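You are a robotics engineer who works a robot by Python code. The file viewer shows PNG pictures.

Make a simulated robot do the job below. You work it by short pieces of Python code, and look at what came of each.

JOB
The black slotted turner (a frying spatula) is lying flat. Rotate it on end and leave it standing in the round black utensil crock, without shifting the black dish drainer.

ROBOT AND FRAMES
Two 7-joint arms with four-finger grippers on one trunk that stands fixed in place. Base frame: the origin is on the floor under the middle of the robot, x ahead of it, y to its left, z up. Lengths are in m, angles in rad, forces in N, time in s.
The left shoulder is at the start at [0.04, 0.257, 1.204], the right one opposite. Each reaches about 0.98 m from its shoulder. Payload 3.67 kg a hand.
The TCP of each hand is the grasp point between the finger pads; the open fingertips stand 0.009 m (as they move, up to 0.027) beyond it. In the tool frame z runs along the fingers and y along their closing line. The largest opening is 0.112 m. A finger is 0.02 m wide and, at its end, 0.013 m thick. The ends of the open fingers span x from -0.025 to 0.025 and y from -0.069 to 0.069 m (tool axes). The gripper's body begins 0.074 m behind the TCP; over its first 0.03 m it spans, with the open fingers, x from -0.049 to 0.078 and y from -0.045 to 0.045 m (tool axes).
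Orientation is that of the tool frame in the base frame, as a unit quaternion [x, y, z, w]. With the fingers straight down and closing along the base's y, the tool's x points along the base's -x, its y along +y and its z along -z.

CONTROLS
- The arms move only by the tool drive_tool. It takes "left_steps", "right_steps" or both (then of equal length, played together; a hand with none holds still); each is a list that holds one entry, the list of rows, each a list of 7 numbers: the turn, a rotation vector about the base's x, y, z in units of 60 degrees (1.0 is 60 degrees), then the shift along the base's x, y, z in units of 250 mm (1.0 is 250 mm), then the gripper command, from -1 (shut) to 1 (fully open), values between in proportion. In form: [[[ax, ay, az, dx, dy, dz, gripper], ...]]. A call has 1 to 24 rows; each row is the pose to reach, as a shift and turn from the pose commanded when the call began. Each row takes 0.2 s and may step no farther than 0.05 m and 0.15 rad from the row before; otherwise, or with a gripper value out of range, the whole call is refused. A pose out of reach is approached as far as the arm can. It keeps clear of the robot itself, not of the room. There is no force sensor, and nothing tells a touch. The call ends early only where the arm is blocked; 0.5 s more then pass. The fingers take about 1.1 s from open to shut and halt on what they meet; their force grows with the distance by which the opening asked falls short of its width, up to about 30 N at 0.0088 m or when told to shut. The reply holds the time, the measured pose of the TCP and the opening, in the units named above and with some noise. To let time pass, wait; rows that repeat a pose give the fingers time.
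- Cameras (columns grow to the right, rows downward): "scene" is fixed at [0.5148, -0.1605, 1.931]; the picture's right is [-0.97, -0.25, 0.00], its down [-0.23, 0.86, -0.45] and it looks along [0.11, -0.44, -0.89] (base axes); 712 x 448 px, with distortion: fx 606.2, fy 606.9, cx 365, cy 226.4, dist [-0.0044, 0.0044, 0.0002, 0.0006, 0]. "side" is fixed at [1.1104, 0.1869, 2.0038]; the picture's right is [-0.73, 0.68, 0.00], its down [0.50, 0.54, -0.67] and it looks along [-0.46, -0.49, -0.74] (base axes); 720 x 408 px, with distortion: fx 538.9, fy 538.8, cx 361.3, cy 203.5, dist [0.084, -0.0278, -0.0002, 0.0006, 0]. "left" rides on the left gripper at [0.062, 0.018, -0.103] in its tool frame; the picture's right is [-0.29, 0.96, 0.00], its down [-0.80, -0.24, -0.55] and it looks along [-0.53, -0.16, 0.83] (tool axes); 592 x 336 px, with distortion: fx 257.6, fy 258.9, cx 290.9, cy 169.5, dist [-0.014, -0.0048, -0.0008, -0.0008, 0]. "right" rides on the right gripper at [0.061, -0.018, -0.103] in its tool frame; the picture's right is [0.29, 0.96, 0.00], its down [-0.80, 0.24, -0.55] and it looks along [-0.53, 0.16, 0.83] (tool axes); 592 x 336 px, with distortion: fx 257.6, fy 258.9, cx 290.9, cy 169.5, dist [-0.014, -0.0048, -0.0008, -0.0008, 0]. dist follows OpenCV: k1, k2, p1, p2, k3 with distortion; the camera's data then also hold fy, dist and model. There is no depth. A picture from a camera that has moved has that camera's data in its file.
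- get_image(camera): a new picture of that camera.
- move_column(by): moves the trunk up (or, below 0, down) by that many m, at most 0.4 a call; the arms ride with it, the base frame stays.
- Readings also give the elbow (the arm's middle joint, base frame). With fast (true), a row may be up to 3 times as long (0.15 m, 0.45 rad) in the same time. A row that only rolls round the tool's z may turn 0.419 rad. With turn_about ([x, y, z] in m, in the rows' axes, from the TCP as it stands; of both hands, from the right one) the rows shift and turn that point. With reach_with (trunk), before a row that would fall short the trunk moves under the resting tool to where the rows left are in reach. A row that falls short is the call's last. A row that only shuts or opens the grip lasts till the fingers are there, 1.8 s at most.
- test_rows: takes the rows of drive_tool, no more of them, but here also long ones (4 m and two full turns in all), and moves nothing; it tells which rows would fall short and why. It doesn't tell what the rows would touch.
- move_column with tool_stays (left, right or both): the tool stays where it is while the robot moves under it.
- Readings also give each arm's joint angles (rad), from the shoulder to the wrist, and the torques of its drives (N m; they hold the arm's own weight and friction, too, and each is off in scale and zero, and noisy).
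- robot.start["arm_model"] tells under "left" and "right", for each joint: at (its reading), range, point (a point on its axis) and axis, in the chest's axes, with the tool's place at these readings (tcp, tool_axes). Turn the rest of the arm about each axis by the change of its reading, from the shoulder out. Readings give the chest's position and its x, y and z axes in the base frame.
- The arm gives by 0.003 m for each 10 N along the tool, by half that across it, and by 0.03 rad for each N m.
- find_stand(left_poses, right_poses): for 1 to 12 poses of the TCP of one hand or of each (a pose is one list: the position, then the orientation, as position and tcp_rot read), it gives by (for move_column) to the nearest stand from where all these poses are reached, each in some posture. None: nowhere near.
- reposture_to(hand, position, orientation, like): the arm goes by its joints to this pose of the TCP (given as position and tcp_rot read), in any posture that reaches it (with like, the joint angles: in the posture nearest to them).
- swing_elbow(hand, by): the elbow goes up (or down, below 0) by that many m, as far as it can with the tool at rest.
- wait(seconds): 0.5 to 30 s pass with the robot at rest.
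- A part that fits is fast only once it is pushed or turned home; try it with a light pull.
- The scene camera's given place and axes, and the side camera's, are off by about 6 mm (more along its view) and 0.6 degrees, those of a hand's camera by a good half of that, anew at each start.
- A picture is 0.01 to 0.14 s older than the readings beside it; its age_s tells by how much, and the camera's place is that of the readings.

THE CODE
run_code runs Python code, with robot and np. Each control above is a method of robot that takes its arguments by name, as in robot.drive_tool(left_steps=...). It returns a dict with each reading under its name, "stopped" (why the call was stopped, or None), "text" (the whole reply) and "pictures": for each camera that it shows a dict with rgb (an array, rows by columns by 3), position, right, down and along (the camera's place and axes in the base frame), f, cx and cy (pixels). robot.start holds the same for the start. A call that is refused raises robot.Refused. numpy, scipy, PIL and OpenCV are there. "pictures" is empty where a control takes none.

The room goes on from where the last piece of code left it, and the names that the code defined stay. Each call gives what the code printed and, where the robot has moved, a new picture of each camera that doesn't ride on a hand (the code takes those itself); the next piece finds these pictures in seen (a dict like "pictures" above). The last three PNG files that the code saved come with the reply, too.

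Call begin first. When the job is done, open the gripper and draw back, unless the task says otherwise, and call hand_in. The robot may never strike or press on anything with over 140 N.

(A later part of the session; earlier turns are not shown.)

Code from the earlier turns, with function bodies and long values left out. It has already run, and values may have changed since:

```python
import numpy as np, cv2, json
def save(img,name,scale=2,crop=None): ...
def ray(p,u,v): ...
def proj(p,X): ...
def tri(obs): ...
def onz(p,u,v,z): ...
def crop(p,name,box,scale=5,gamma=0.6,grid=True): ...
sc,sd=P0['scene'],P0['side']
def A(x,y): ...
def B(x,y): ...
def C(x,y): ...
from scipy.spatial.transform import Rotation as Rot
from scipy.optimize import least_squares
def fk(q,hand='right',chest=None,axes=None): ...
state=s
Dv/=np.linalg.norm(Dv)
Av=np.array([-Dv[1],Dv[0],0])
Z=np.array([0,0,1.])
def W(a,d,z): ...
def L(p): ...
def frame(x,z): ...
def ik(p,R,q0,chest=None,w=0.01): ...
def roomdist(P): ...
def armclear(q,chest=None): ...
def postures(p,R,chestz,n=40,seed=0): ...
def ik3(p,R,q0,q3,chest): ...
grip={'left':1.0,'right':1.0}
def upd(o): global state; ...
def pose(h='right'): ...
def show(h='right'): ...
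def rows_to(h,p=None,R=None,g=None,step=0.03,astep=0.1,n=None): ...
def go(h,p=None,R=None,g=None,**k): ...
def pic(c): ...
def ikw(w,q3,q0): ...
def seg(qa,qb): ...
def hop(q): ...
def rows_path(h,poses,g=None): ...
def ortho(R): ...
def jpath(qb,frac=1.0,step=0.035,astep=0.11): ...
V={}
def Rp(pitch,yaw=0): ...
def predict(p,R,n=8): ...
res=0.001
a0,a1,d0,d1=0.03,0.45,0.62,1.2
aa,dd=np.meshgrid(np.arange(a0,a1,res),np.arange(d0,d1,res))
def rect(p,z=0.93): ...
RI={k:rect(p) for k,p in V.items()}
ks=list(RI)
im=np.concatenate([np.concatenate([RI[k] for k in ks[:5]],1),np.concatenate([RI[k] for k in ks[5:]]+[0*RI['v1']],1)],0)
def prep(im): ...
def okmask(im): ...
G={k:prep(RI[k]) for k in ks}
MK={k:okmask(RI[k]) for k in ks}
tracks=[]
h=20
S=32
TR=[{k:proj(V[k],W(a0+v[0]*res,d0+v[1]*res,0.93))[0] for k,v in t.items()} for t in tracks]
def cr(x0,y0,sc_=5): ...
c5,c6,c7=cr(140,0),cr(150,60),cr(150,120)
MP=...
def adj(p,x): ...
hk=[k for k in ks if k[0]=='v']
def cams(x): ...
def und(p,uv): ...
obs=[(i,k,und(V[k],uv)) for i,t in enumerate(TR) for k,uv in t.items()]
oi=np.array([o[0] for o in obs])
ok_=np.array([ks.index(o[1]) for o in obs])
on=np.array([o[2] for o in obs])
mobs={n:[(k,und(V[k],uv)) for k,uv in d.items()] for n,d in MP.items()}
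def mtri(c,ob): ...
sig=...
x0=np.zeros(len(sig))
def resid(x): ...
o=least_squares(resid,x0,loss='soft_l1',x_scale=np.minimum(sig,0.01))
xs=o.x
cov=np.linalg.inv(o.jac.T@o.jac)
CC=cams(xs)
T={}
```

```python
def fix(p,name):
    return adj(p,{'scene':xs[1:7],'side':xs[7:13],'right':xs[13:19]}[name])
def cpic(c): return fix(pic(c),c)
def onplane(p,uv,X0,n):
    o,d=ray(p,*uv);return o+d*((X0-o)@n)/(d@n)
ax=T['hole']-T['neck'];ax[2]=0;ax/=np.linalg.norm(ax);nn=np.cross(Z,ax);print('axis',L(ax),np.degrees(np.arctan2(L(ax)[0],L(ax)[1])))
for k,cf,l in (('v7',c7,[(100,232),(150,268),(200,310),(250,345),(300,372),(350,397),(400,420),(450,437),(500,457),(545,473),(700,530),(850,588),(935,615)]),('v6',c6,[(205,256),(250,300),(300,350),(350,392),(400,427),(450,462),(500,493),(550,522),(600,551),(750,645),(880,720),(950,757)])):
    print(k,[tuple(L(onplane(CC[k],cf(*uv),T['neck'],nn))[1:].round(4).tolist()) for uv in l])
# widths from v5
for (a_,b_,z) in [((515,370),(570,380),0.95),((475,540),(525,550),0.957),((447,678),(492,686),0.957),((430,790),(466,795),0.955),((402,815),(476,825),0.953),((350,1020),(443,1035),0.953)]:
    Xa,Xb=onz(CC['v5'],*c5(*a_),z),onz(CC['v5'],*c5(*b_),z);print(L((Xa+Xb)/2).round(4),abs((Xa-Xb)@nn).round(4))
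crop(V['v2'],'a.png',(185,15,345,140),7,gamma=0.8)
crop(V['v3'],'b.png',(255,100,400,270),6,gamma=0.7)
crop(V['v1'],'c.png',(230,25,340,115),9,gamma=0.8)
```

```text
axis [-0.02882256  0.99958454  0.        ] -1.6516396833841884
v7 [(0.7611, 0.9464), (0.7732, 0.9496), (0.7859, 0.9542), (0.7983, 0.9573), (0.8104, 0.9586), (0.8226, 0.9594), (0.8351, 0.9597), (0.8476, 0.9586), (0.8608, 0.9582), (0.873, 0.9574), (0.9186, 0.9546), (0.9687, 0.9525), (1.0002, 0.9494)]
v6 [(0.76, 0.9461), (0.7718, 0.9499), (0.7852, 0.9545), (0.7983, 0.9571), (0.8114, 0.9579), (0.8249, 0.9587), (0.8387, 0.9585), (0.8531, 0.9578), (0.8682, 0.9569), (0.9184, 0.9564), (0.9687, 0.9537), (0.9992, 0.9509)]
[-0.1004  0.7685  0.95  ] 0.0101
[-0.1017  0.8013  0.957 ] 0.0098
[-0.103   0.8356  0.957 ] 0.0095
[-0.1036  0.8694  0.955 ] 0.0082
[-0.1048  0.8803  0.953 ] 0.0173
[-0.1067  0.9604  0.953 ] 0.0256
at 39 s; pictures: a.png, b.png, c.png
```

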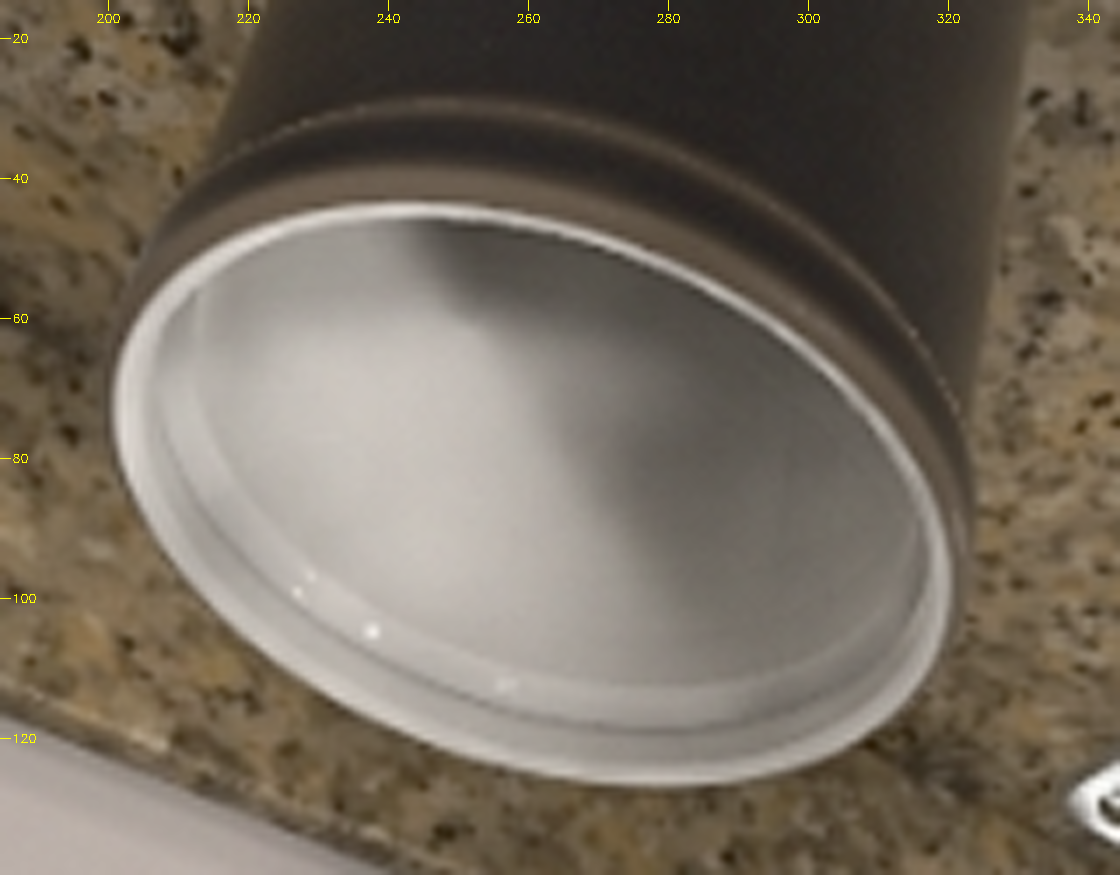

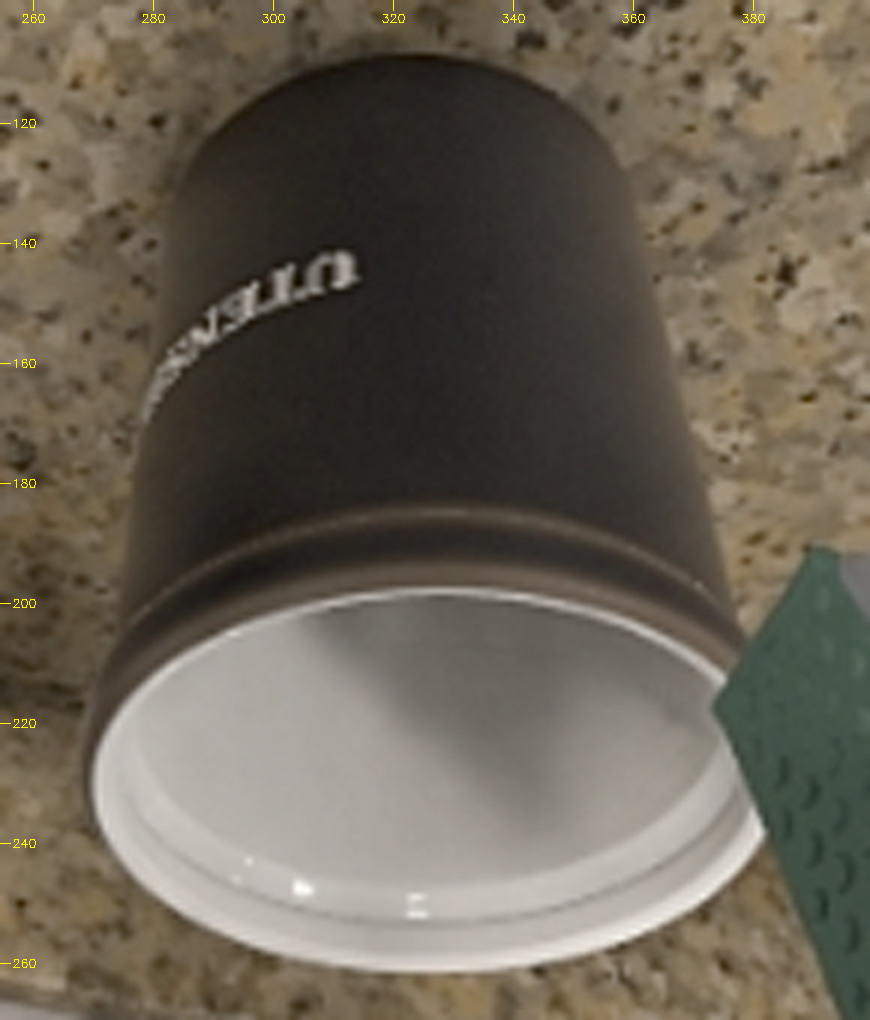

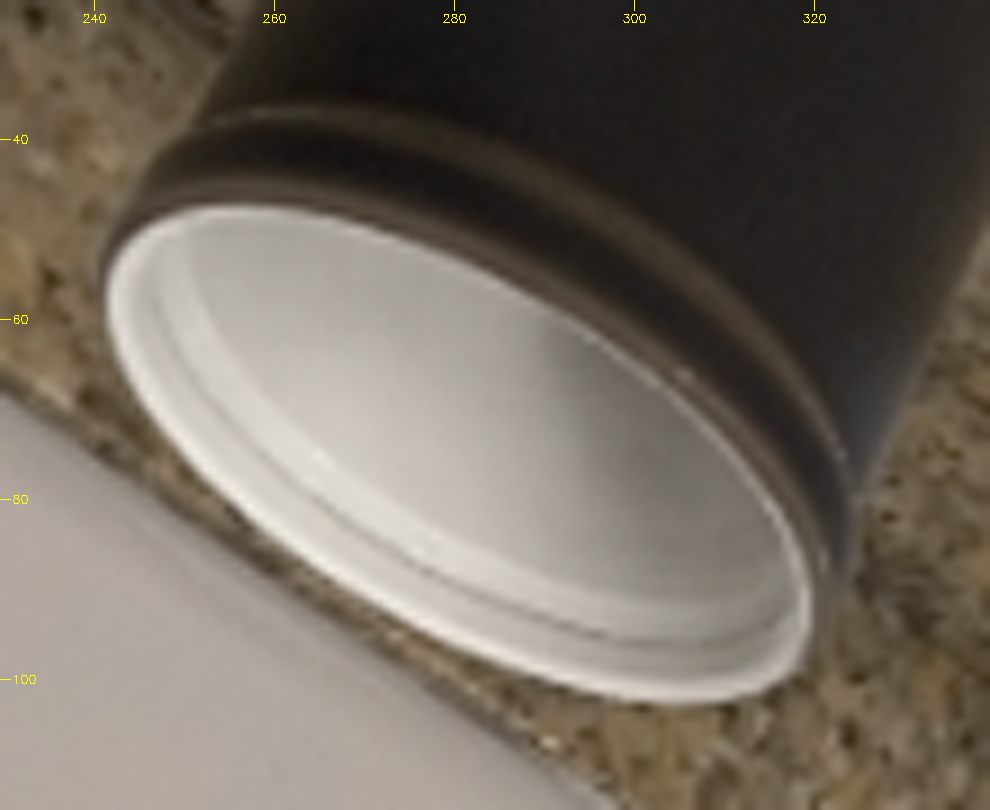

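```python
c2,c3,c1=cr(185,15,7),cr(255,100,6),cr(230,25,9)
rim={'v2':[c2(*u) for u in[(113,400),(200,263),(400,202),(600,236),(800,343),(950,580),(880,717),(660,785),(400,732),(200,586)]],
'v3':[c3(*u) for u in[(92,785),(200,645),(440,587),(650,632),(700,898),(430,972),(200,916)]],
'v1':[c1(*u) for u in[(106,300),(240,205),(500,283),(700,412),(812,610),(680,703),(400,620),(200,462)]],
'sc':[C(*u) for u in[(126,340),(200,188),(385,113),(530,165),(584,280),(500,443),(330,513),(190,468)]],
'sd':[B(*u) for u in[(85,705),(170,586),(290,549),(400,594),(430,670),(350,785),(225,826),(125,790)]]}
def fr(x):
    return np.concatenate([[np.linalg.norm(L(onz(CC[k],*uv,x[2]))[:2]-x[:2])-x[3] for uv in l] for k,l in rim.items()])
o=least_squares(fr,[0.2,1.0,1.08,0.056]);print('rim',o.x.round(4),np.abs(o.fun).max().round(4));ca,cd,cz_,cr_=o.x
# inner step and floor
for nm,k,l in (('step','v2',[c2(*u) for u in[(197,330),(300,565),(450,655),(660,688),(850,640)]]),('floor','sc',[C(*u) for u in[(315,492),(360,435),(420,400),(480,390),(530,395)]]),('base','v3',[c3(*u) for u in[(200,150),(300,78),(410,54),(520,78),(600,135)]])):
    o=least_squares(lambda x:[np.linalg.norm(L(onz(CC[k],*uv,x[0]))[:2]-[ca,cd])-x[1] for uv in l],[1.07 if nm=='step' else 0.92,0.05]);print(nm,o.x.round(4),np.abs(o.fun).max().round(4))
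    if nm=='floor':
        for z in (0.918,0.922,0.926,0.93): print(z,[round(np.linalg.norm(L(onz(CC[k],*uv,z))[:2]-[ca,cd]),4) for uv in l])
print('cab edge',[L(onz(CC['sc'],*uv,1.3845)).round(3) for uv in[(38,178),(269,76),(290,66),(440,0)]])
print('cab body',[L(onz(CC['sd'],*uv,1.3845)).round(3) for uv in[(191,220),(0,215)]])
print('blade corners',[L(onz(CC['sc'],*A(*uv),0.952)).round(3) for uv in[(720,990),(905,890),(605,770),(730,703)]])
print('wall',L(onz(CC['sd'],222,165,0.914)).round(3),L(onz(CC['sd'],383,171,0.914)).round(3),L(onz(CC['sc'],367,69,0.914)).round(3))
```

```text
rim [0.197  1.0117 1.0748 0.0598] 0.0019
step [1.0604 0.0533] 0.0019
floor [0.9319 0.0498] 0.0002
0.918 [np.float64(0.0561), np.float64(0.0576), np.float64(0.0581), np.float64(0.057), np.float64(0.0561)]
0.922 [np.float64(0.0542), np.float64(0.0553), np.float64(0.0557), np.float64(0.0548), np.float64(0.0542)]
0.926 [np.float64(0.0524), np.float64(0.0531), np.float64(0.0534), np.float64(0.0527), np.float64(0.0525)]
0.93 [np.float64(0.0506), np.float64(0.0508), np.float64(0.0511), np.float64(0.0506), np.float64(0.0507)]
base [0.9179 0.0592] 0.0003
cab edge [array([0.337, 0.931, 1.384]), array([0.073, 0.922, 1.384]), array([0.046, 0.922, 1.384]), array([-0.159,  0.914,  1.384])]
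cab body [array([0.366, 0.947, 1.384]), array([0.359, 1.229, 1.384])]
blade corners [array([-0.06 ,  0.677,  0.952]), array([-0.134,  0.672,  0.952]), array([-0.073,  0.763,  0.952]), array([-0.124,  0.76 ,  0.952])]
wall [-0.243  1.105  0.914] [-0.224  0.636  0.914] [-0.251  1.21   0.914]
at 39 s; pictures: none, as the robot has not moved
```

```python
Rg=Rp(4,-1.65)
go('right',W(0.05,0.80,1.075))
p=W(-0.1021,0.808,1.06)
predict(p,Rg)
go('right',p,Rg)
F={}
F['open']=(cpic('right'),pose(),state['right_opening'])
go('right',p,Rg,g=-0.82,n=8)
F['c']=(cpic('right'),pose(),state['right_opening'])
go('right',p,Rg,g=-0.35,n=6)
F['h']=(cpic('right'),pose(),state['right_opening'])
crop(F['c'][0],'a.png',(170,30,410,270),5)
crop(F['h'][0],'b.png',(170,30,410,270),5)
```

```text
right stop None p [ 0.618  -0.5075  1.0747] L [0.0516 0.798  1.0747] open 0.1121 
  q [ 1.09 -0.29  1.04  1.32 -1.26 -1.67  1.12] elbowL [0.107 0.383 1.226] chest z 1.369 
  x [ 0.918 -0.302 -0.257] z [-0.244  0.081 -0.966] clear [0.27, 0.169, 0.231]
pred [ 0.97 -0.05  1.11  1.48 -0.88 -1.8  -0.4 ] 0.0 [0.098 0.165 0.215] [0.04 0.43 1.18]
every row is in reach
right stop None p [ 0.5201 -0.6299  1.06  ] L [-0.1046  0.8101  1.06  ] open 0.1121 
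  q [ 0.98 -0.06  1.12  1.5  -0.89 -1.81 -0.41] elbowL [0.036 0.431 1.186] chest z 1.3693 
  x [ 0.033 -0.997 -0.068] z [ 0.     0.068 -0.998] clear [0.093, 0.164, 0.22]
right stop None p [ 0.5205 -0.6267  1.0607] L [-0.102   0.8082  1.0607] open 0.0099 
  q [ 0.98 -0.06  1.12  1.5  -0.89 -1.81 -0.41] elbowL [0.038 0.43  1.185] chest z 1.3683 
  x [ 0.032 -0.997 -0.07 ] z [-0.004  0.07  -0.998] clear [0.095, 0.166, 0.218]
right stop None p [ 0.5214 -0.6257  1.0616] L [-0.1007  0.8082  1.0616] open 0.0362 
  q [ 0.98 -0.06  1.11  1.5  -0.89 -1.81 -0.41] elbowL [0.04  0.43  1.183] chest z 1.3683 
  x [ 0.024 -0.998 -0.066] z [-0.005  0.066 -0.998] clear [0.096, 0.165, 0.219]
at 47 s; pictures: scene, side, a.png, b.png
```

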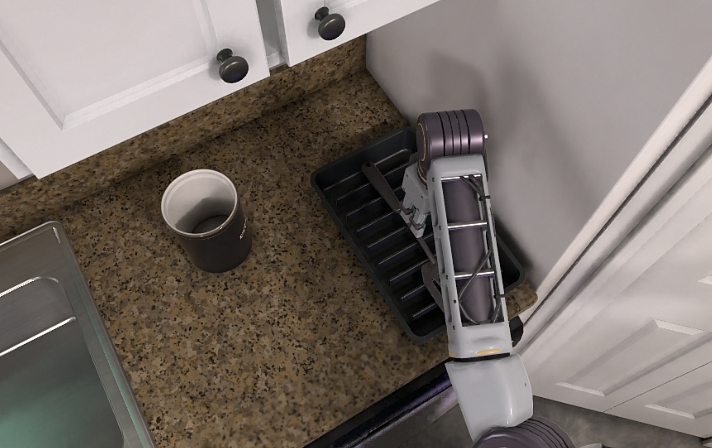

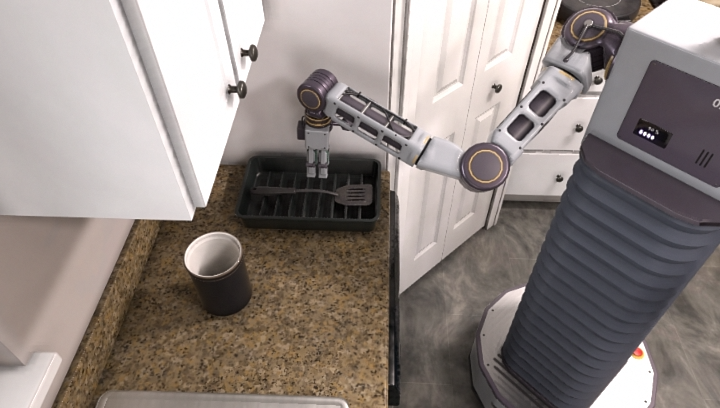

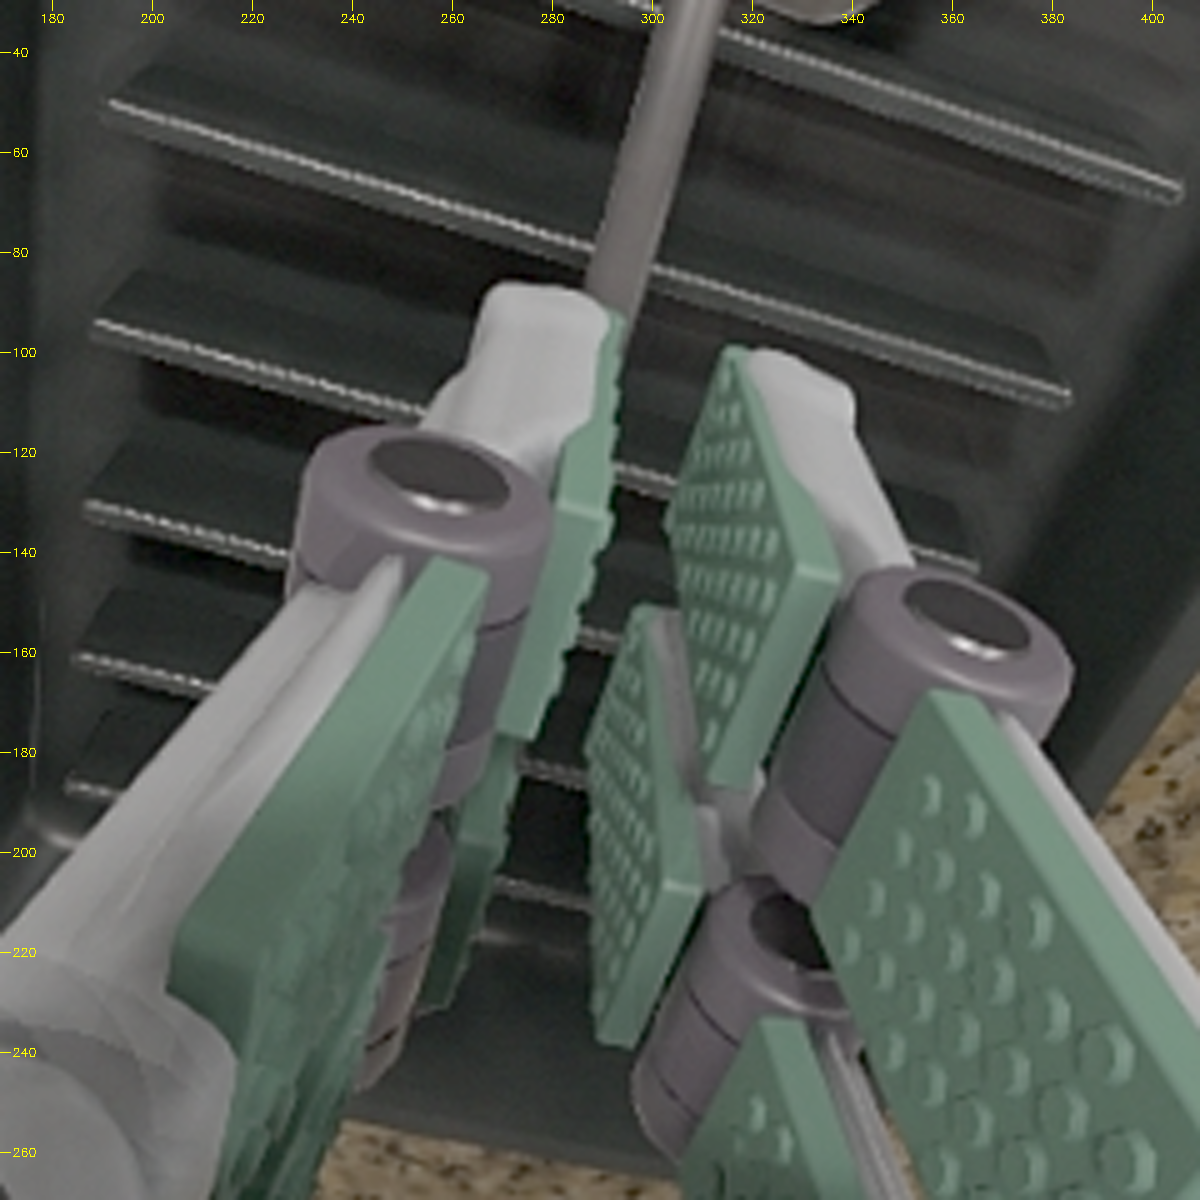

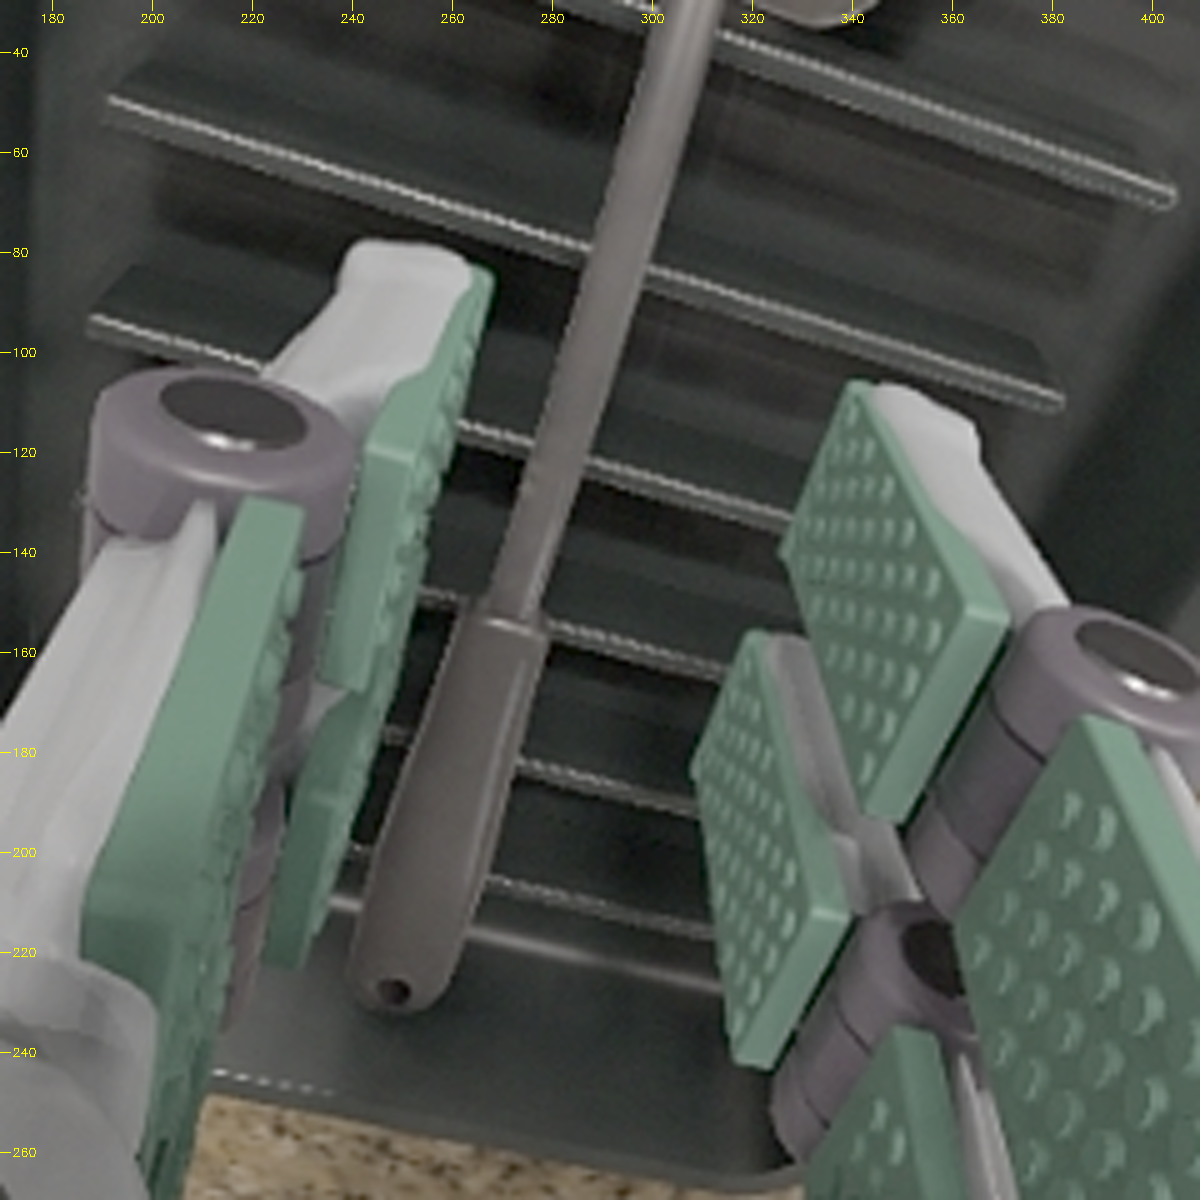

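```python
cf=cr(170,30)
for k,l in (('c',[cf(*u) for u in[(730,350),(665,520),(640,607),(586,750)]]),('h',[cf(*u) for u in[(852,382),(780,555),(752,632),(691,772)]]),('open',[(u/2-.5,v/2-.5) for u,v in[(846,285),(802,352),(782,383),(748,435)]])):
    pc_,(p_,R_),w=F[k]
    print(k,w,[ (R_.T@(onplane(pc_,uv,p_+R_[:,0]*x,R_[:,0])-p_)).round(4).tolist() for uv,x in zip(l,(0.025,0.005,-0.005,-0.025))])
pc_=F['h'][0]
for n,uv,z in (('hole',(394,990),0.9586),('hend',(512,625),0.9578),('neck',(606,300),0.9585),('r5m',(108,108),0.9425),('r5p',(1063,405),0.9425),('r6p',(1176,198),0.9425)):
    print(n,L(onz(pc_,*cf(*uv),z)).round(4),L(T[n]).round(4))
```

```text
c 0.0099 [[0.025, 0.0054, 0.0213], [0.005, 0.0053, 0.0235], [-0.005, 0.0055, 0.0219], [-0.025, 0.005, 0.0216]]
h 0.0362 [[0.025, 0.0183, 0.0258], [0.005, 0.018, 0.0252], [-0.005, 0.0185, 0.0252], [-0.025, 0.0179, 0.0244]]
open 0.1121 [[0.025, 0.0572, 0.0031], [0.005, 0.0572, 0.0034], [-0.005, 0.0567, 0.0027], [-0.025, 0.057, 0.0034]]
hole [-0.1081  0.9837  0.9586] [-0.1073  0.9848  0.9586]
hend [-0.1035  0.8757  0.9578] [-0.1036  0.876   0.9578]
neck [-0.1026  0.8113  0.9585] [-0.1008  0.76    0.9461]
r5m [-0.1849  0.8084  0.9425] [-0.1866  0.8076  0.942 ]
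r5p [-0.0184  0.8134  0.9425] [-0.0177  0.8135  0.9424]
r6p [-0.0174  0.7762  0.9425] [-0.017   0.7766  0.9419]
at 47 s; pictures: none, as the robot has not moved
```

```python
pg=W(-0.1024,0.8088,0.9705)
go('right',pg+0.03*Z,Rg,g=-0.45,step=0.015)
go('right',pg+0.03*Z,Rg,n=1)
pc_=cpic('right');crop(pc_,'a.png',(170,30,410,270),5)
crop(cpic('side'),'b.png',(230,130,400,240),7)
```

```text
right stop None p [ 0.5202 -0.6278  0.9989] L [-0.103   0.8088  0.9989] open 0.0312 
  q [ 0.92 -0.08  1.18  1.46 -0.84 -1.69 -0.39] elbowL [0.035 0.418 1.166] chest z 1.3679 
  x [ 0.034 -0.997 -0.075] z [-0.002  0.075 -0.997] clear [0.094, 0.209, 0.158]
right stop None p [ 0.5195 -0.6268  1.0006] L [-0.1028  0.8076  1.0006] open 0.0312 
  q [ 0.93 -0.07  1.18  1.45 -0.84 -1.7  -0.4 ] elbowL [0.034 0.419 1.164] chest z 1.3679 
  x [ 0.024 -0.997 -0.068] z [ 0.002  0.068 -0.998] clear [0.094, 0.206, 0.159]
at 49 s; pictures: scene, side, a.png, b.png
```

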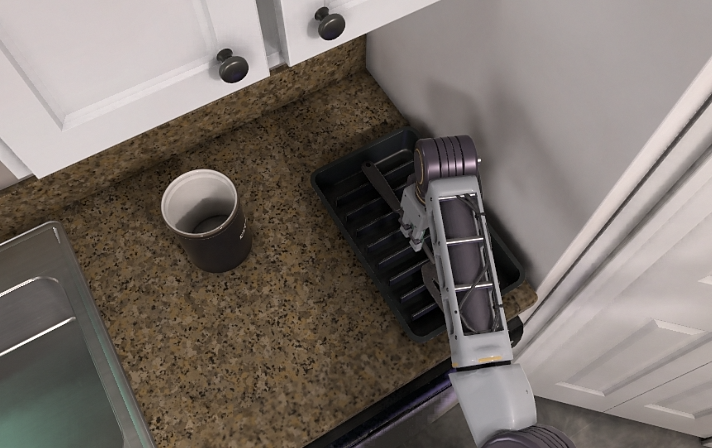

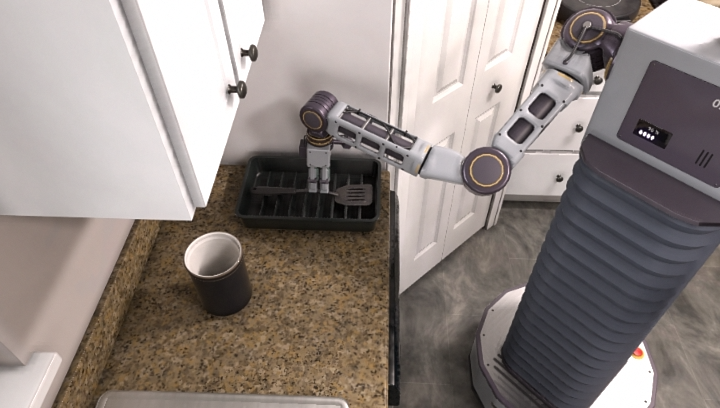

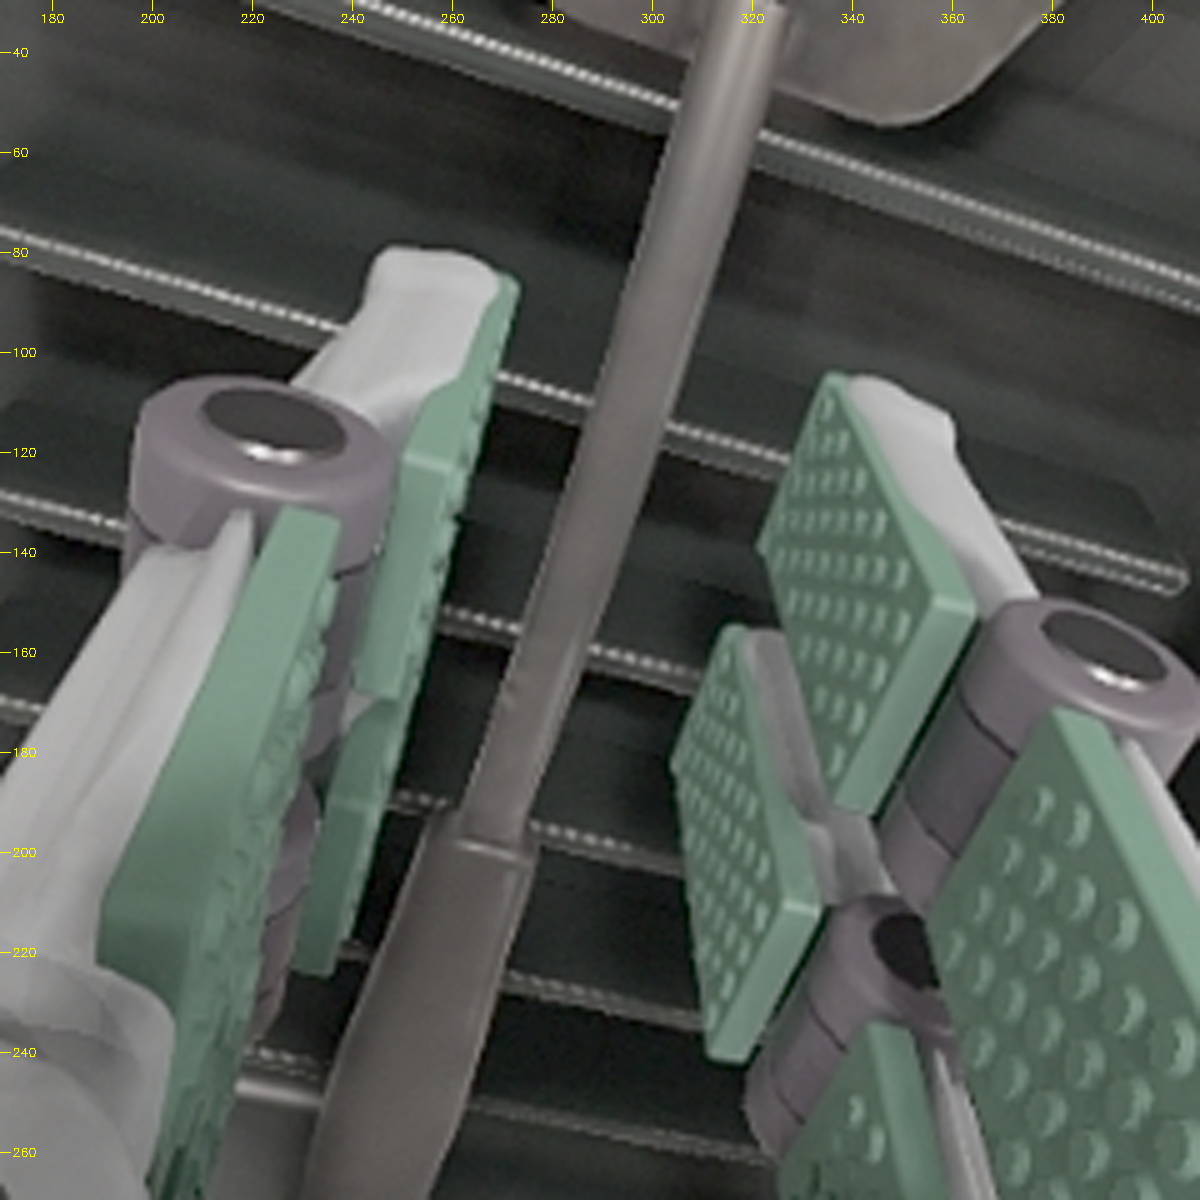

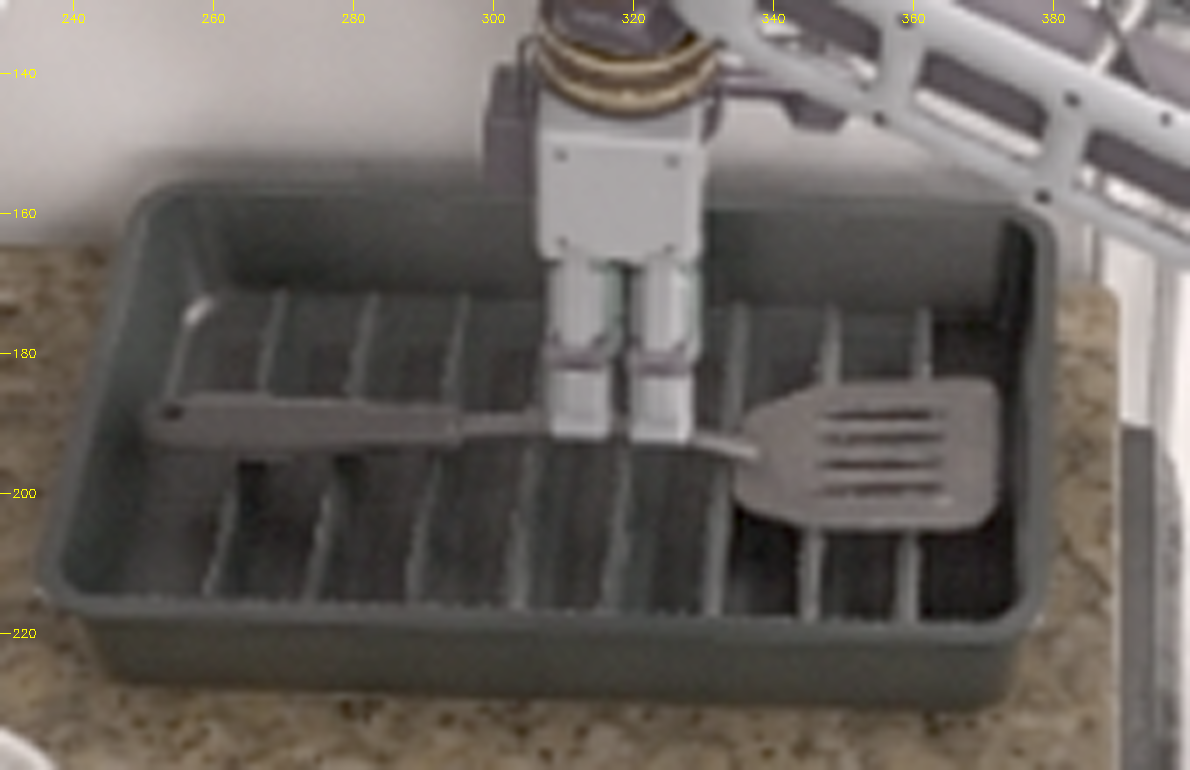

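```python
print('neck',L(onz(pc_,*cf(625,420),0.958)).round(4),'rib5',L(onz(pc_,*cf(700,445),0.9425)).round(4),'rib4end',L(onz(pc_,*cf(1185,585),0.9425)).round(4))
go('right',pg+0.001*Z+0.0005*Dv,Rg,n=6)
crop(cpic('right'),'a.png',(170,30,410,270),4)
rows=[[0,0,0,0,0,0,g] for g in(-0.55,-0.65,-0.72,-0.78,-0.84,-0.9,-1,-1,-1)]
upd(robot.drive_tool(right_steps=[rows]));grip['right']=-1.0;show()
Pgrasp=pose();Ig=cpic('right');crop(Ig,'b.png',(170,30,410,270),4)
```

```text
neck [-0.1028  0.804   0.958 ] rib5 [-0.0905  0.8118  0.9425] rib4end [-0.0177  0.8137  0.9425]
right stop None p [ 0.521  -0.6281  0.9712] L [-0.1027  0.8096  0.9712] open 0.0312 
  q [ 0.9  -0.07  1.2   1.42 -0.82 -1.65 -0.37] elbowL [0.029 0.418 1.158] chest z 1.3679 
  x [ 0.032 -0.997 -0.076] z [-0.008  0.076 -0.997] clear [0.095, 0.23, 0.129]
right stop None p [ 0.5214 -0.6281  0.9717] L [-0.1024  0.8099  0.9717] open 0.0087 
  q [ 0.9  -0.07  1.2   1.42 -0.82 -1.65 -0.37] elbowL [0.033 0.413 1.16 ] chest z 1.3679 
  x [ 0.033 -0.997 -0.074] z [-0.002  0.073 -0.997] clear [0.095, 0.228, 0.131]
at 58 s; pictures: scene, side, a.png, b.png
```

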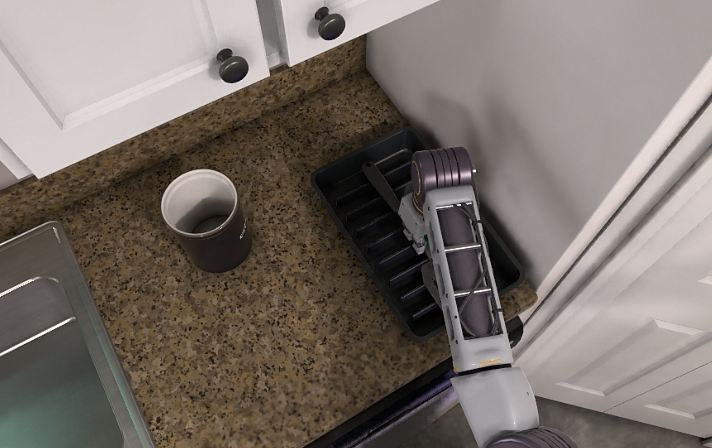

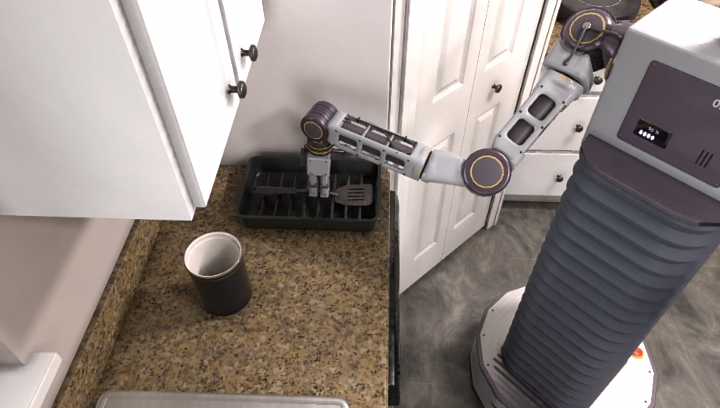

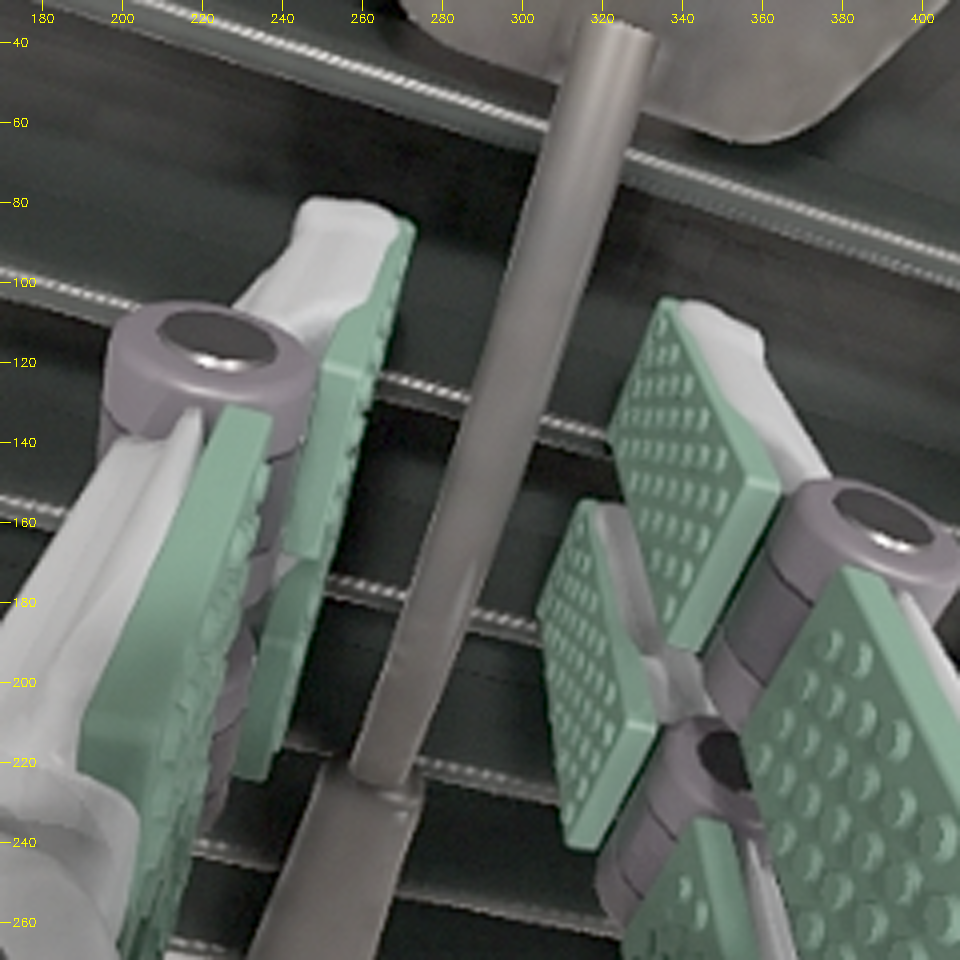

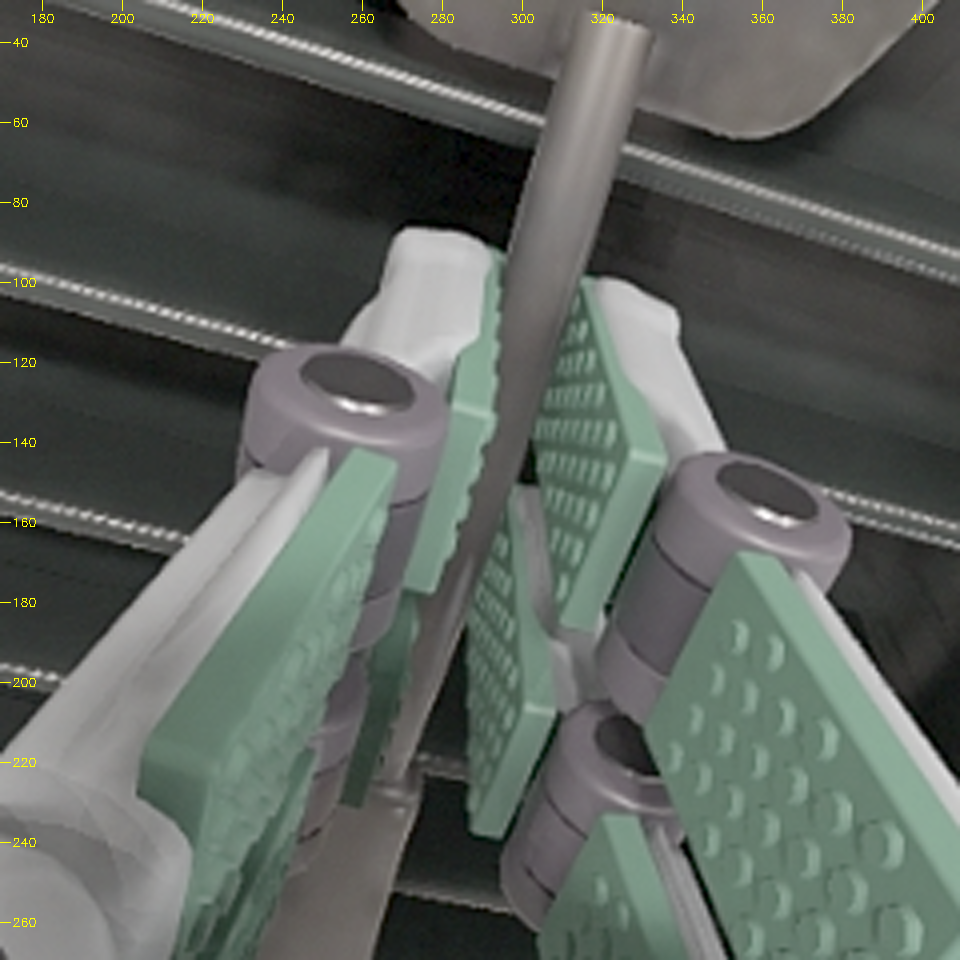

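```python
p,R=pose()
go('right',p+0.03*Z,R,n=6)
I1=cpic('right');crop(I1,'a.png',(170,0,440,320),3)
crop(cpic('side'),'b.png',(230,130,400,240),7)
```

```text
right stop None p [ 0.5226 -0.6288  1.0029] L [-0.1021  0.8112  1.0029] open 0.0087 
  q [ 0.92 -0.07  1.17  1.45 -0.84 -1.7  -0.38] elbowL [0.032 0.419 1.165] chest z 1.3679 
  x [ 0.033 -0.997 -0.074] z [-0.002  0.073 -0.997] clear [0.094, 0.205, 0.16]
at 60 s; pictures: scene, side, a.png, b.png
```

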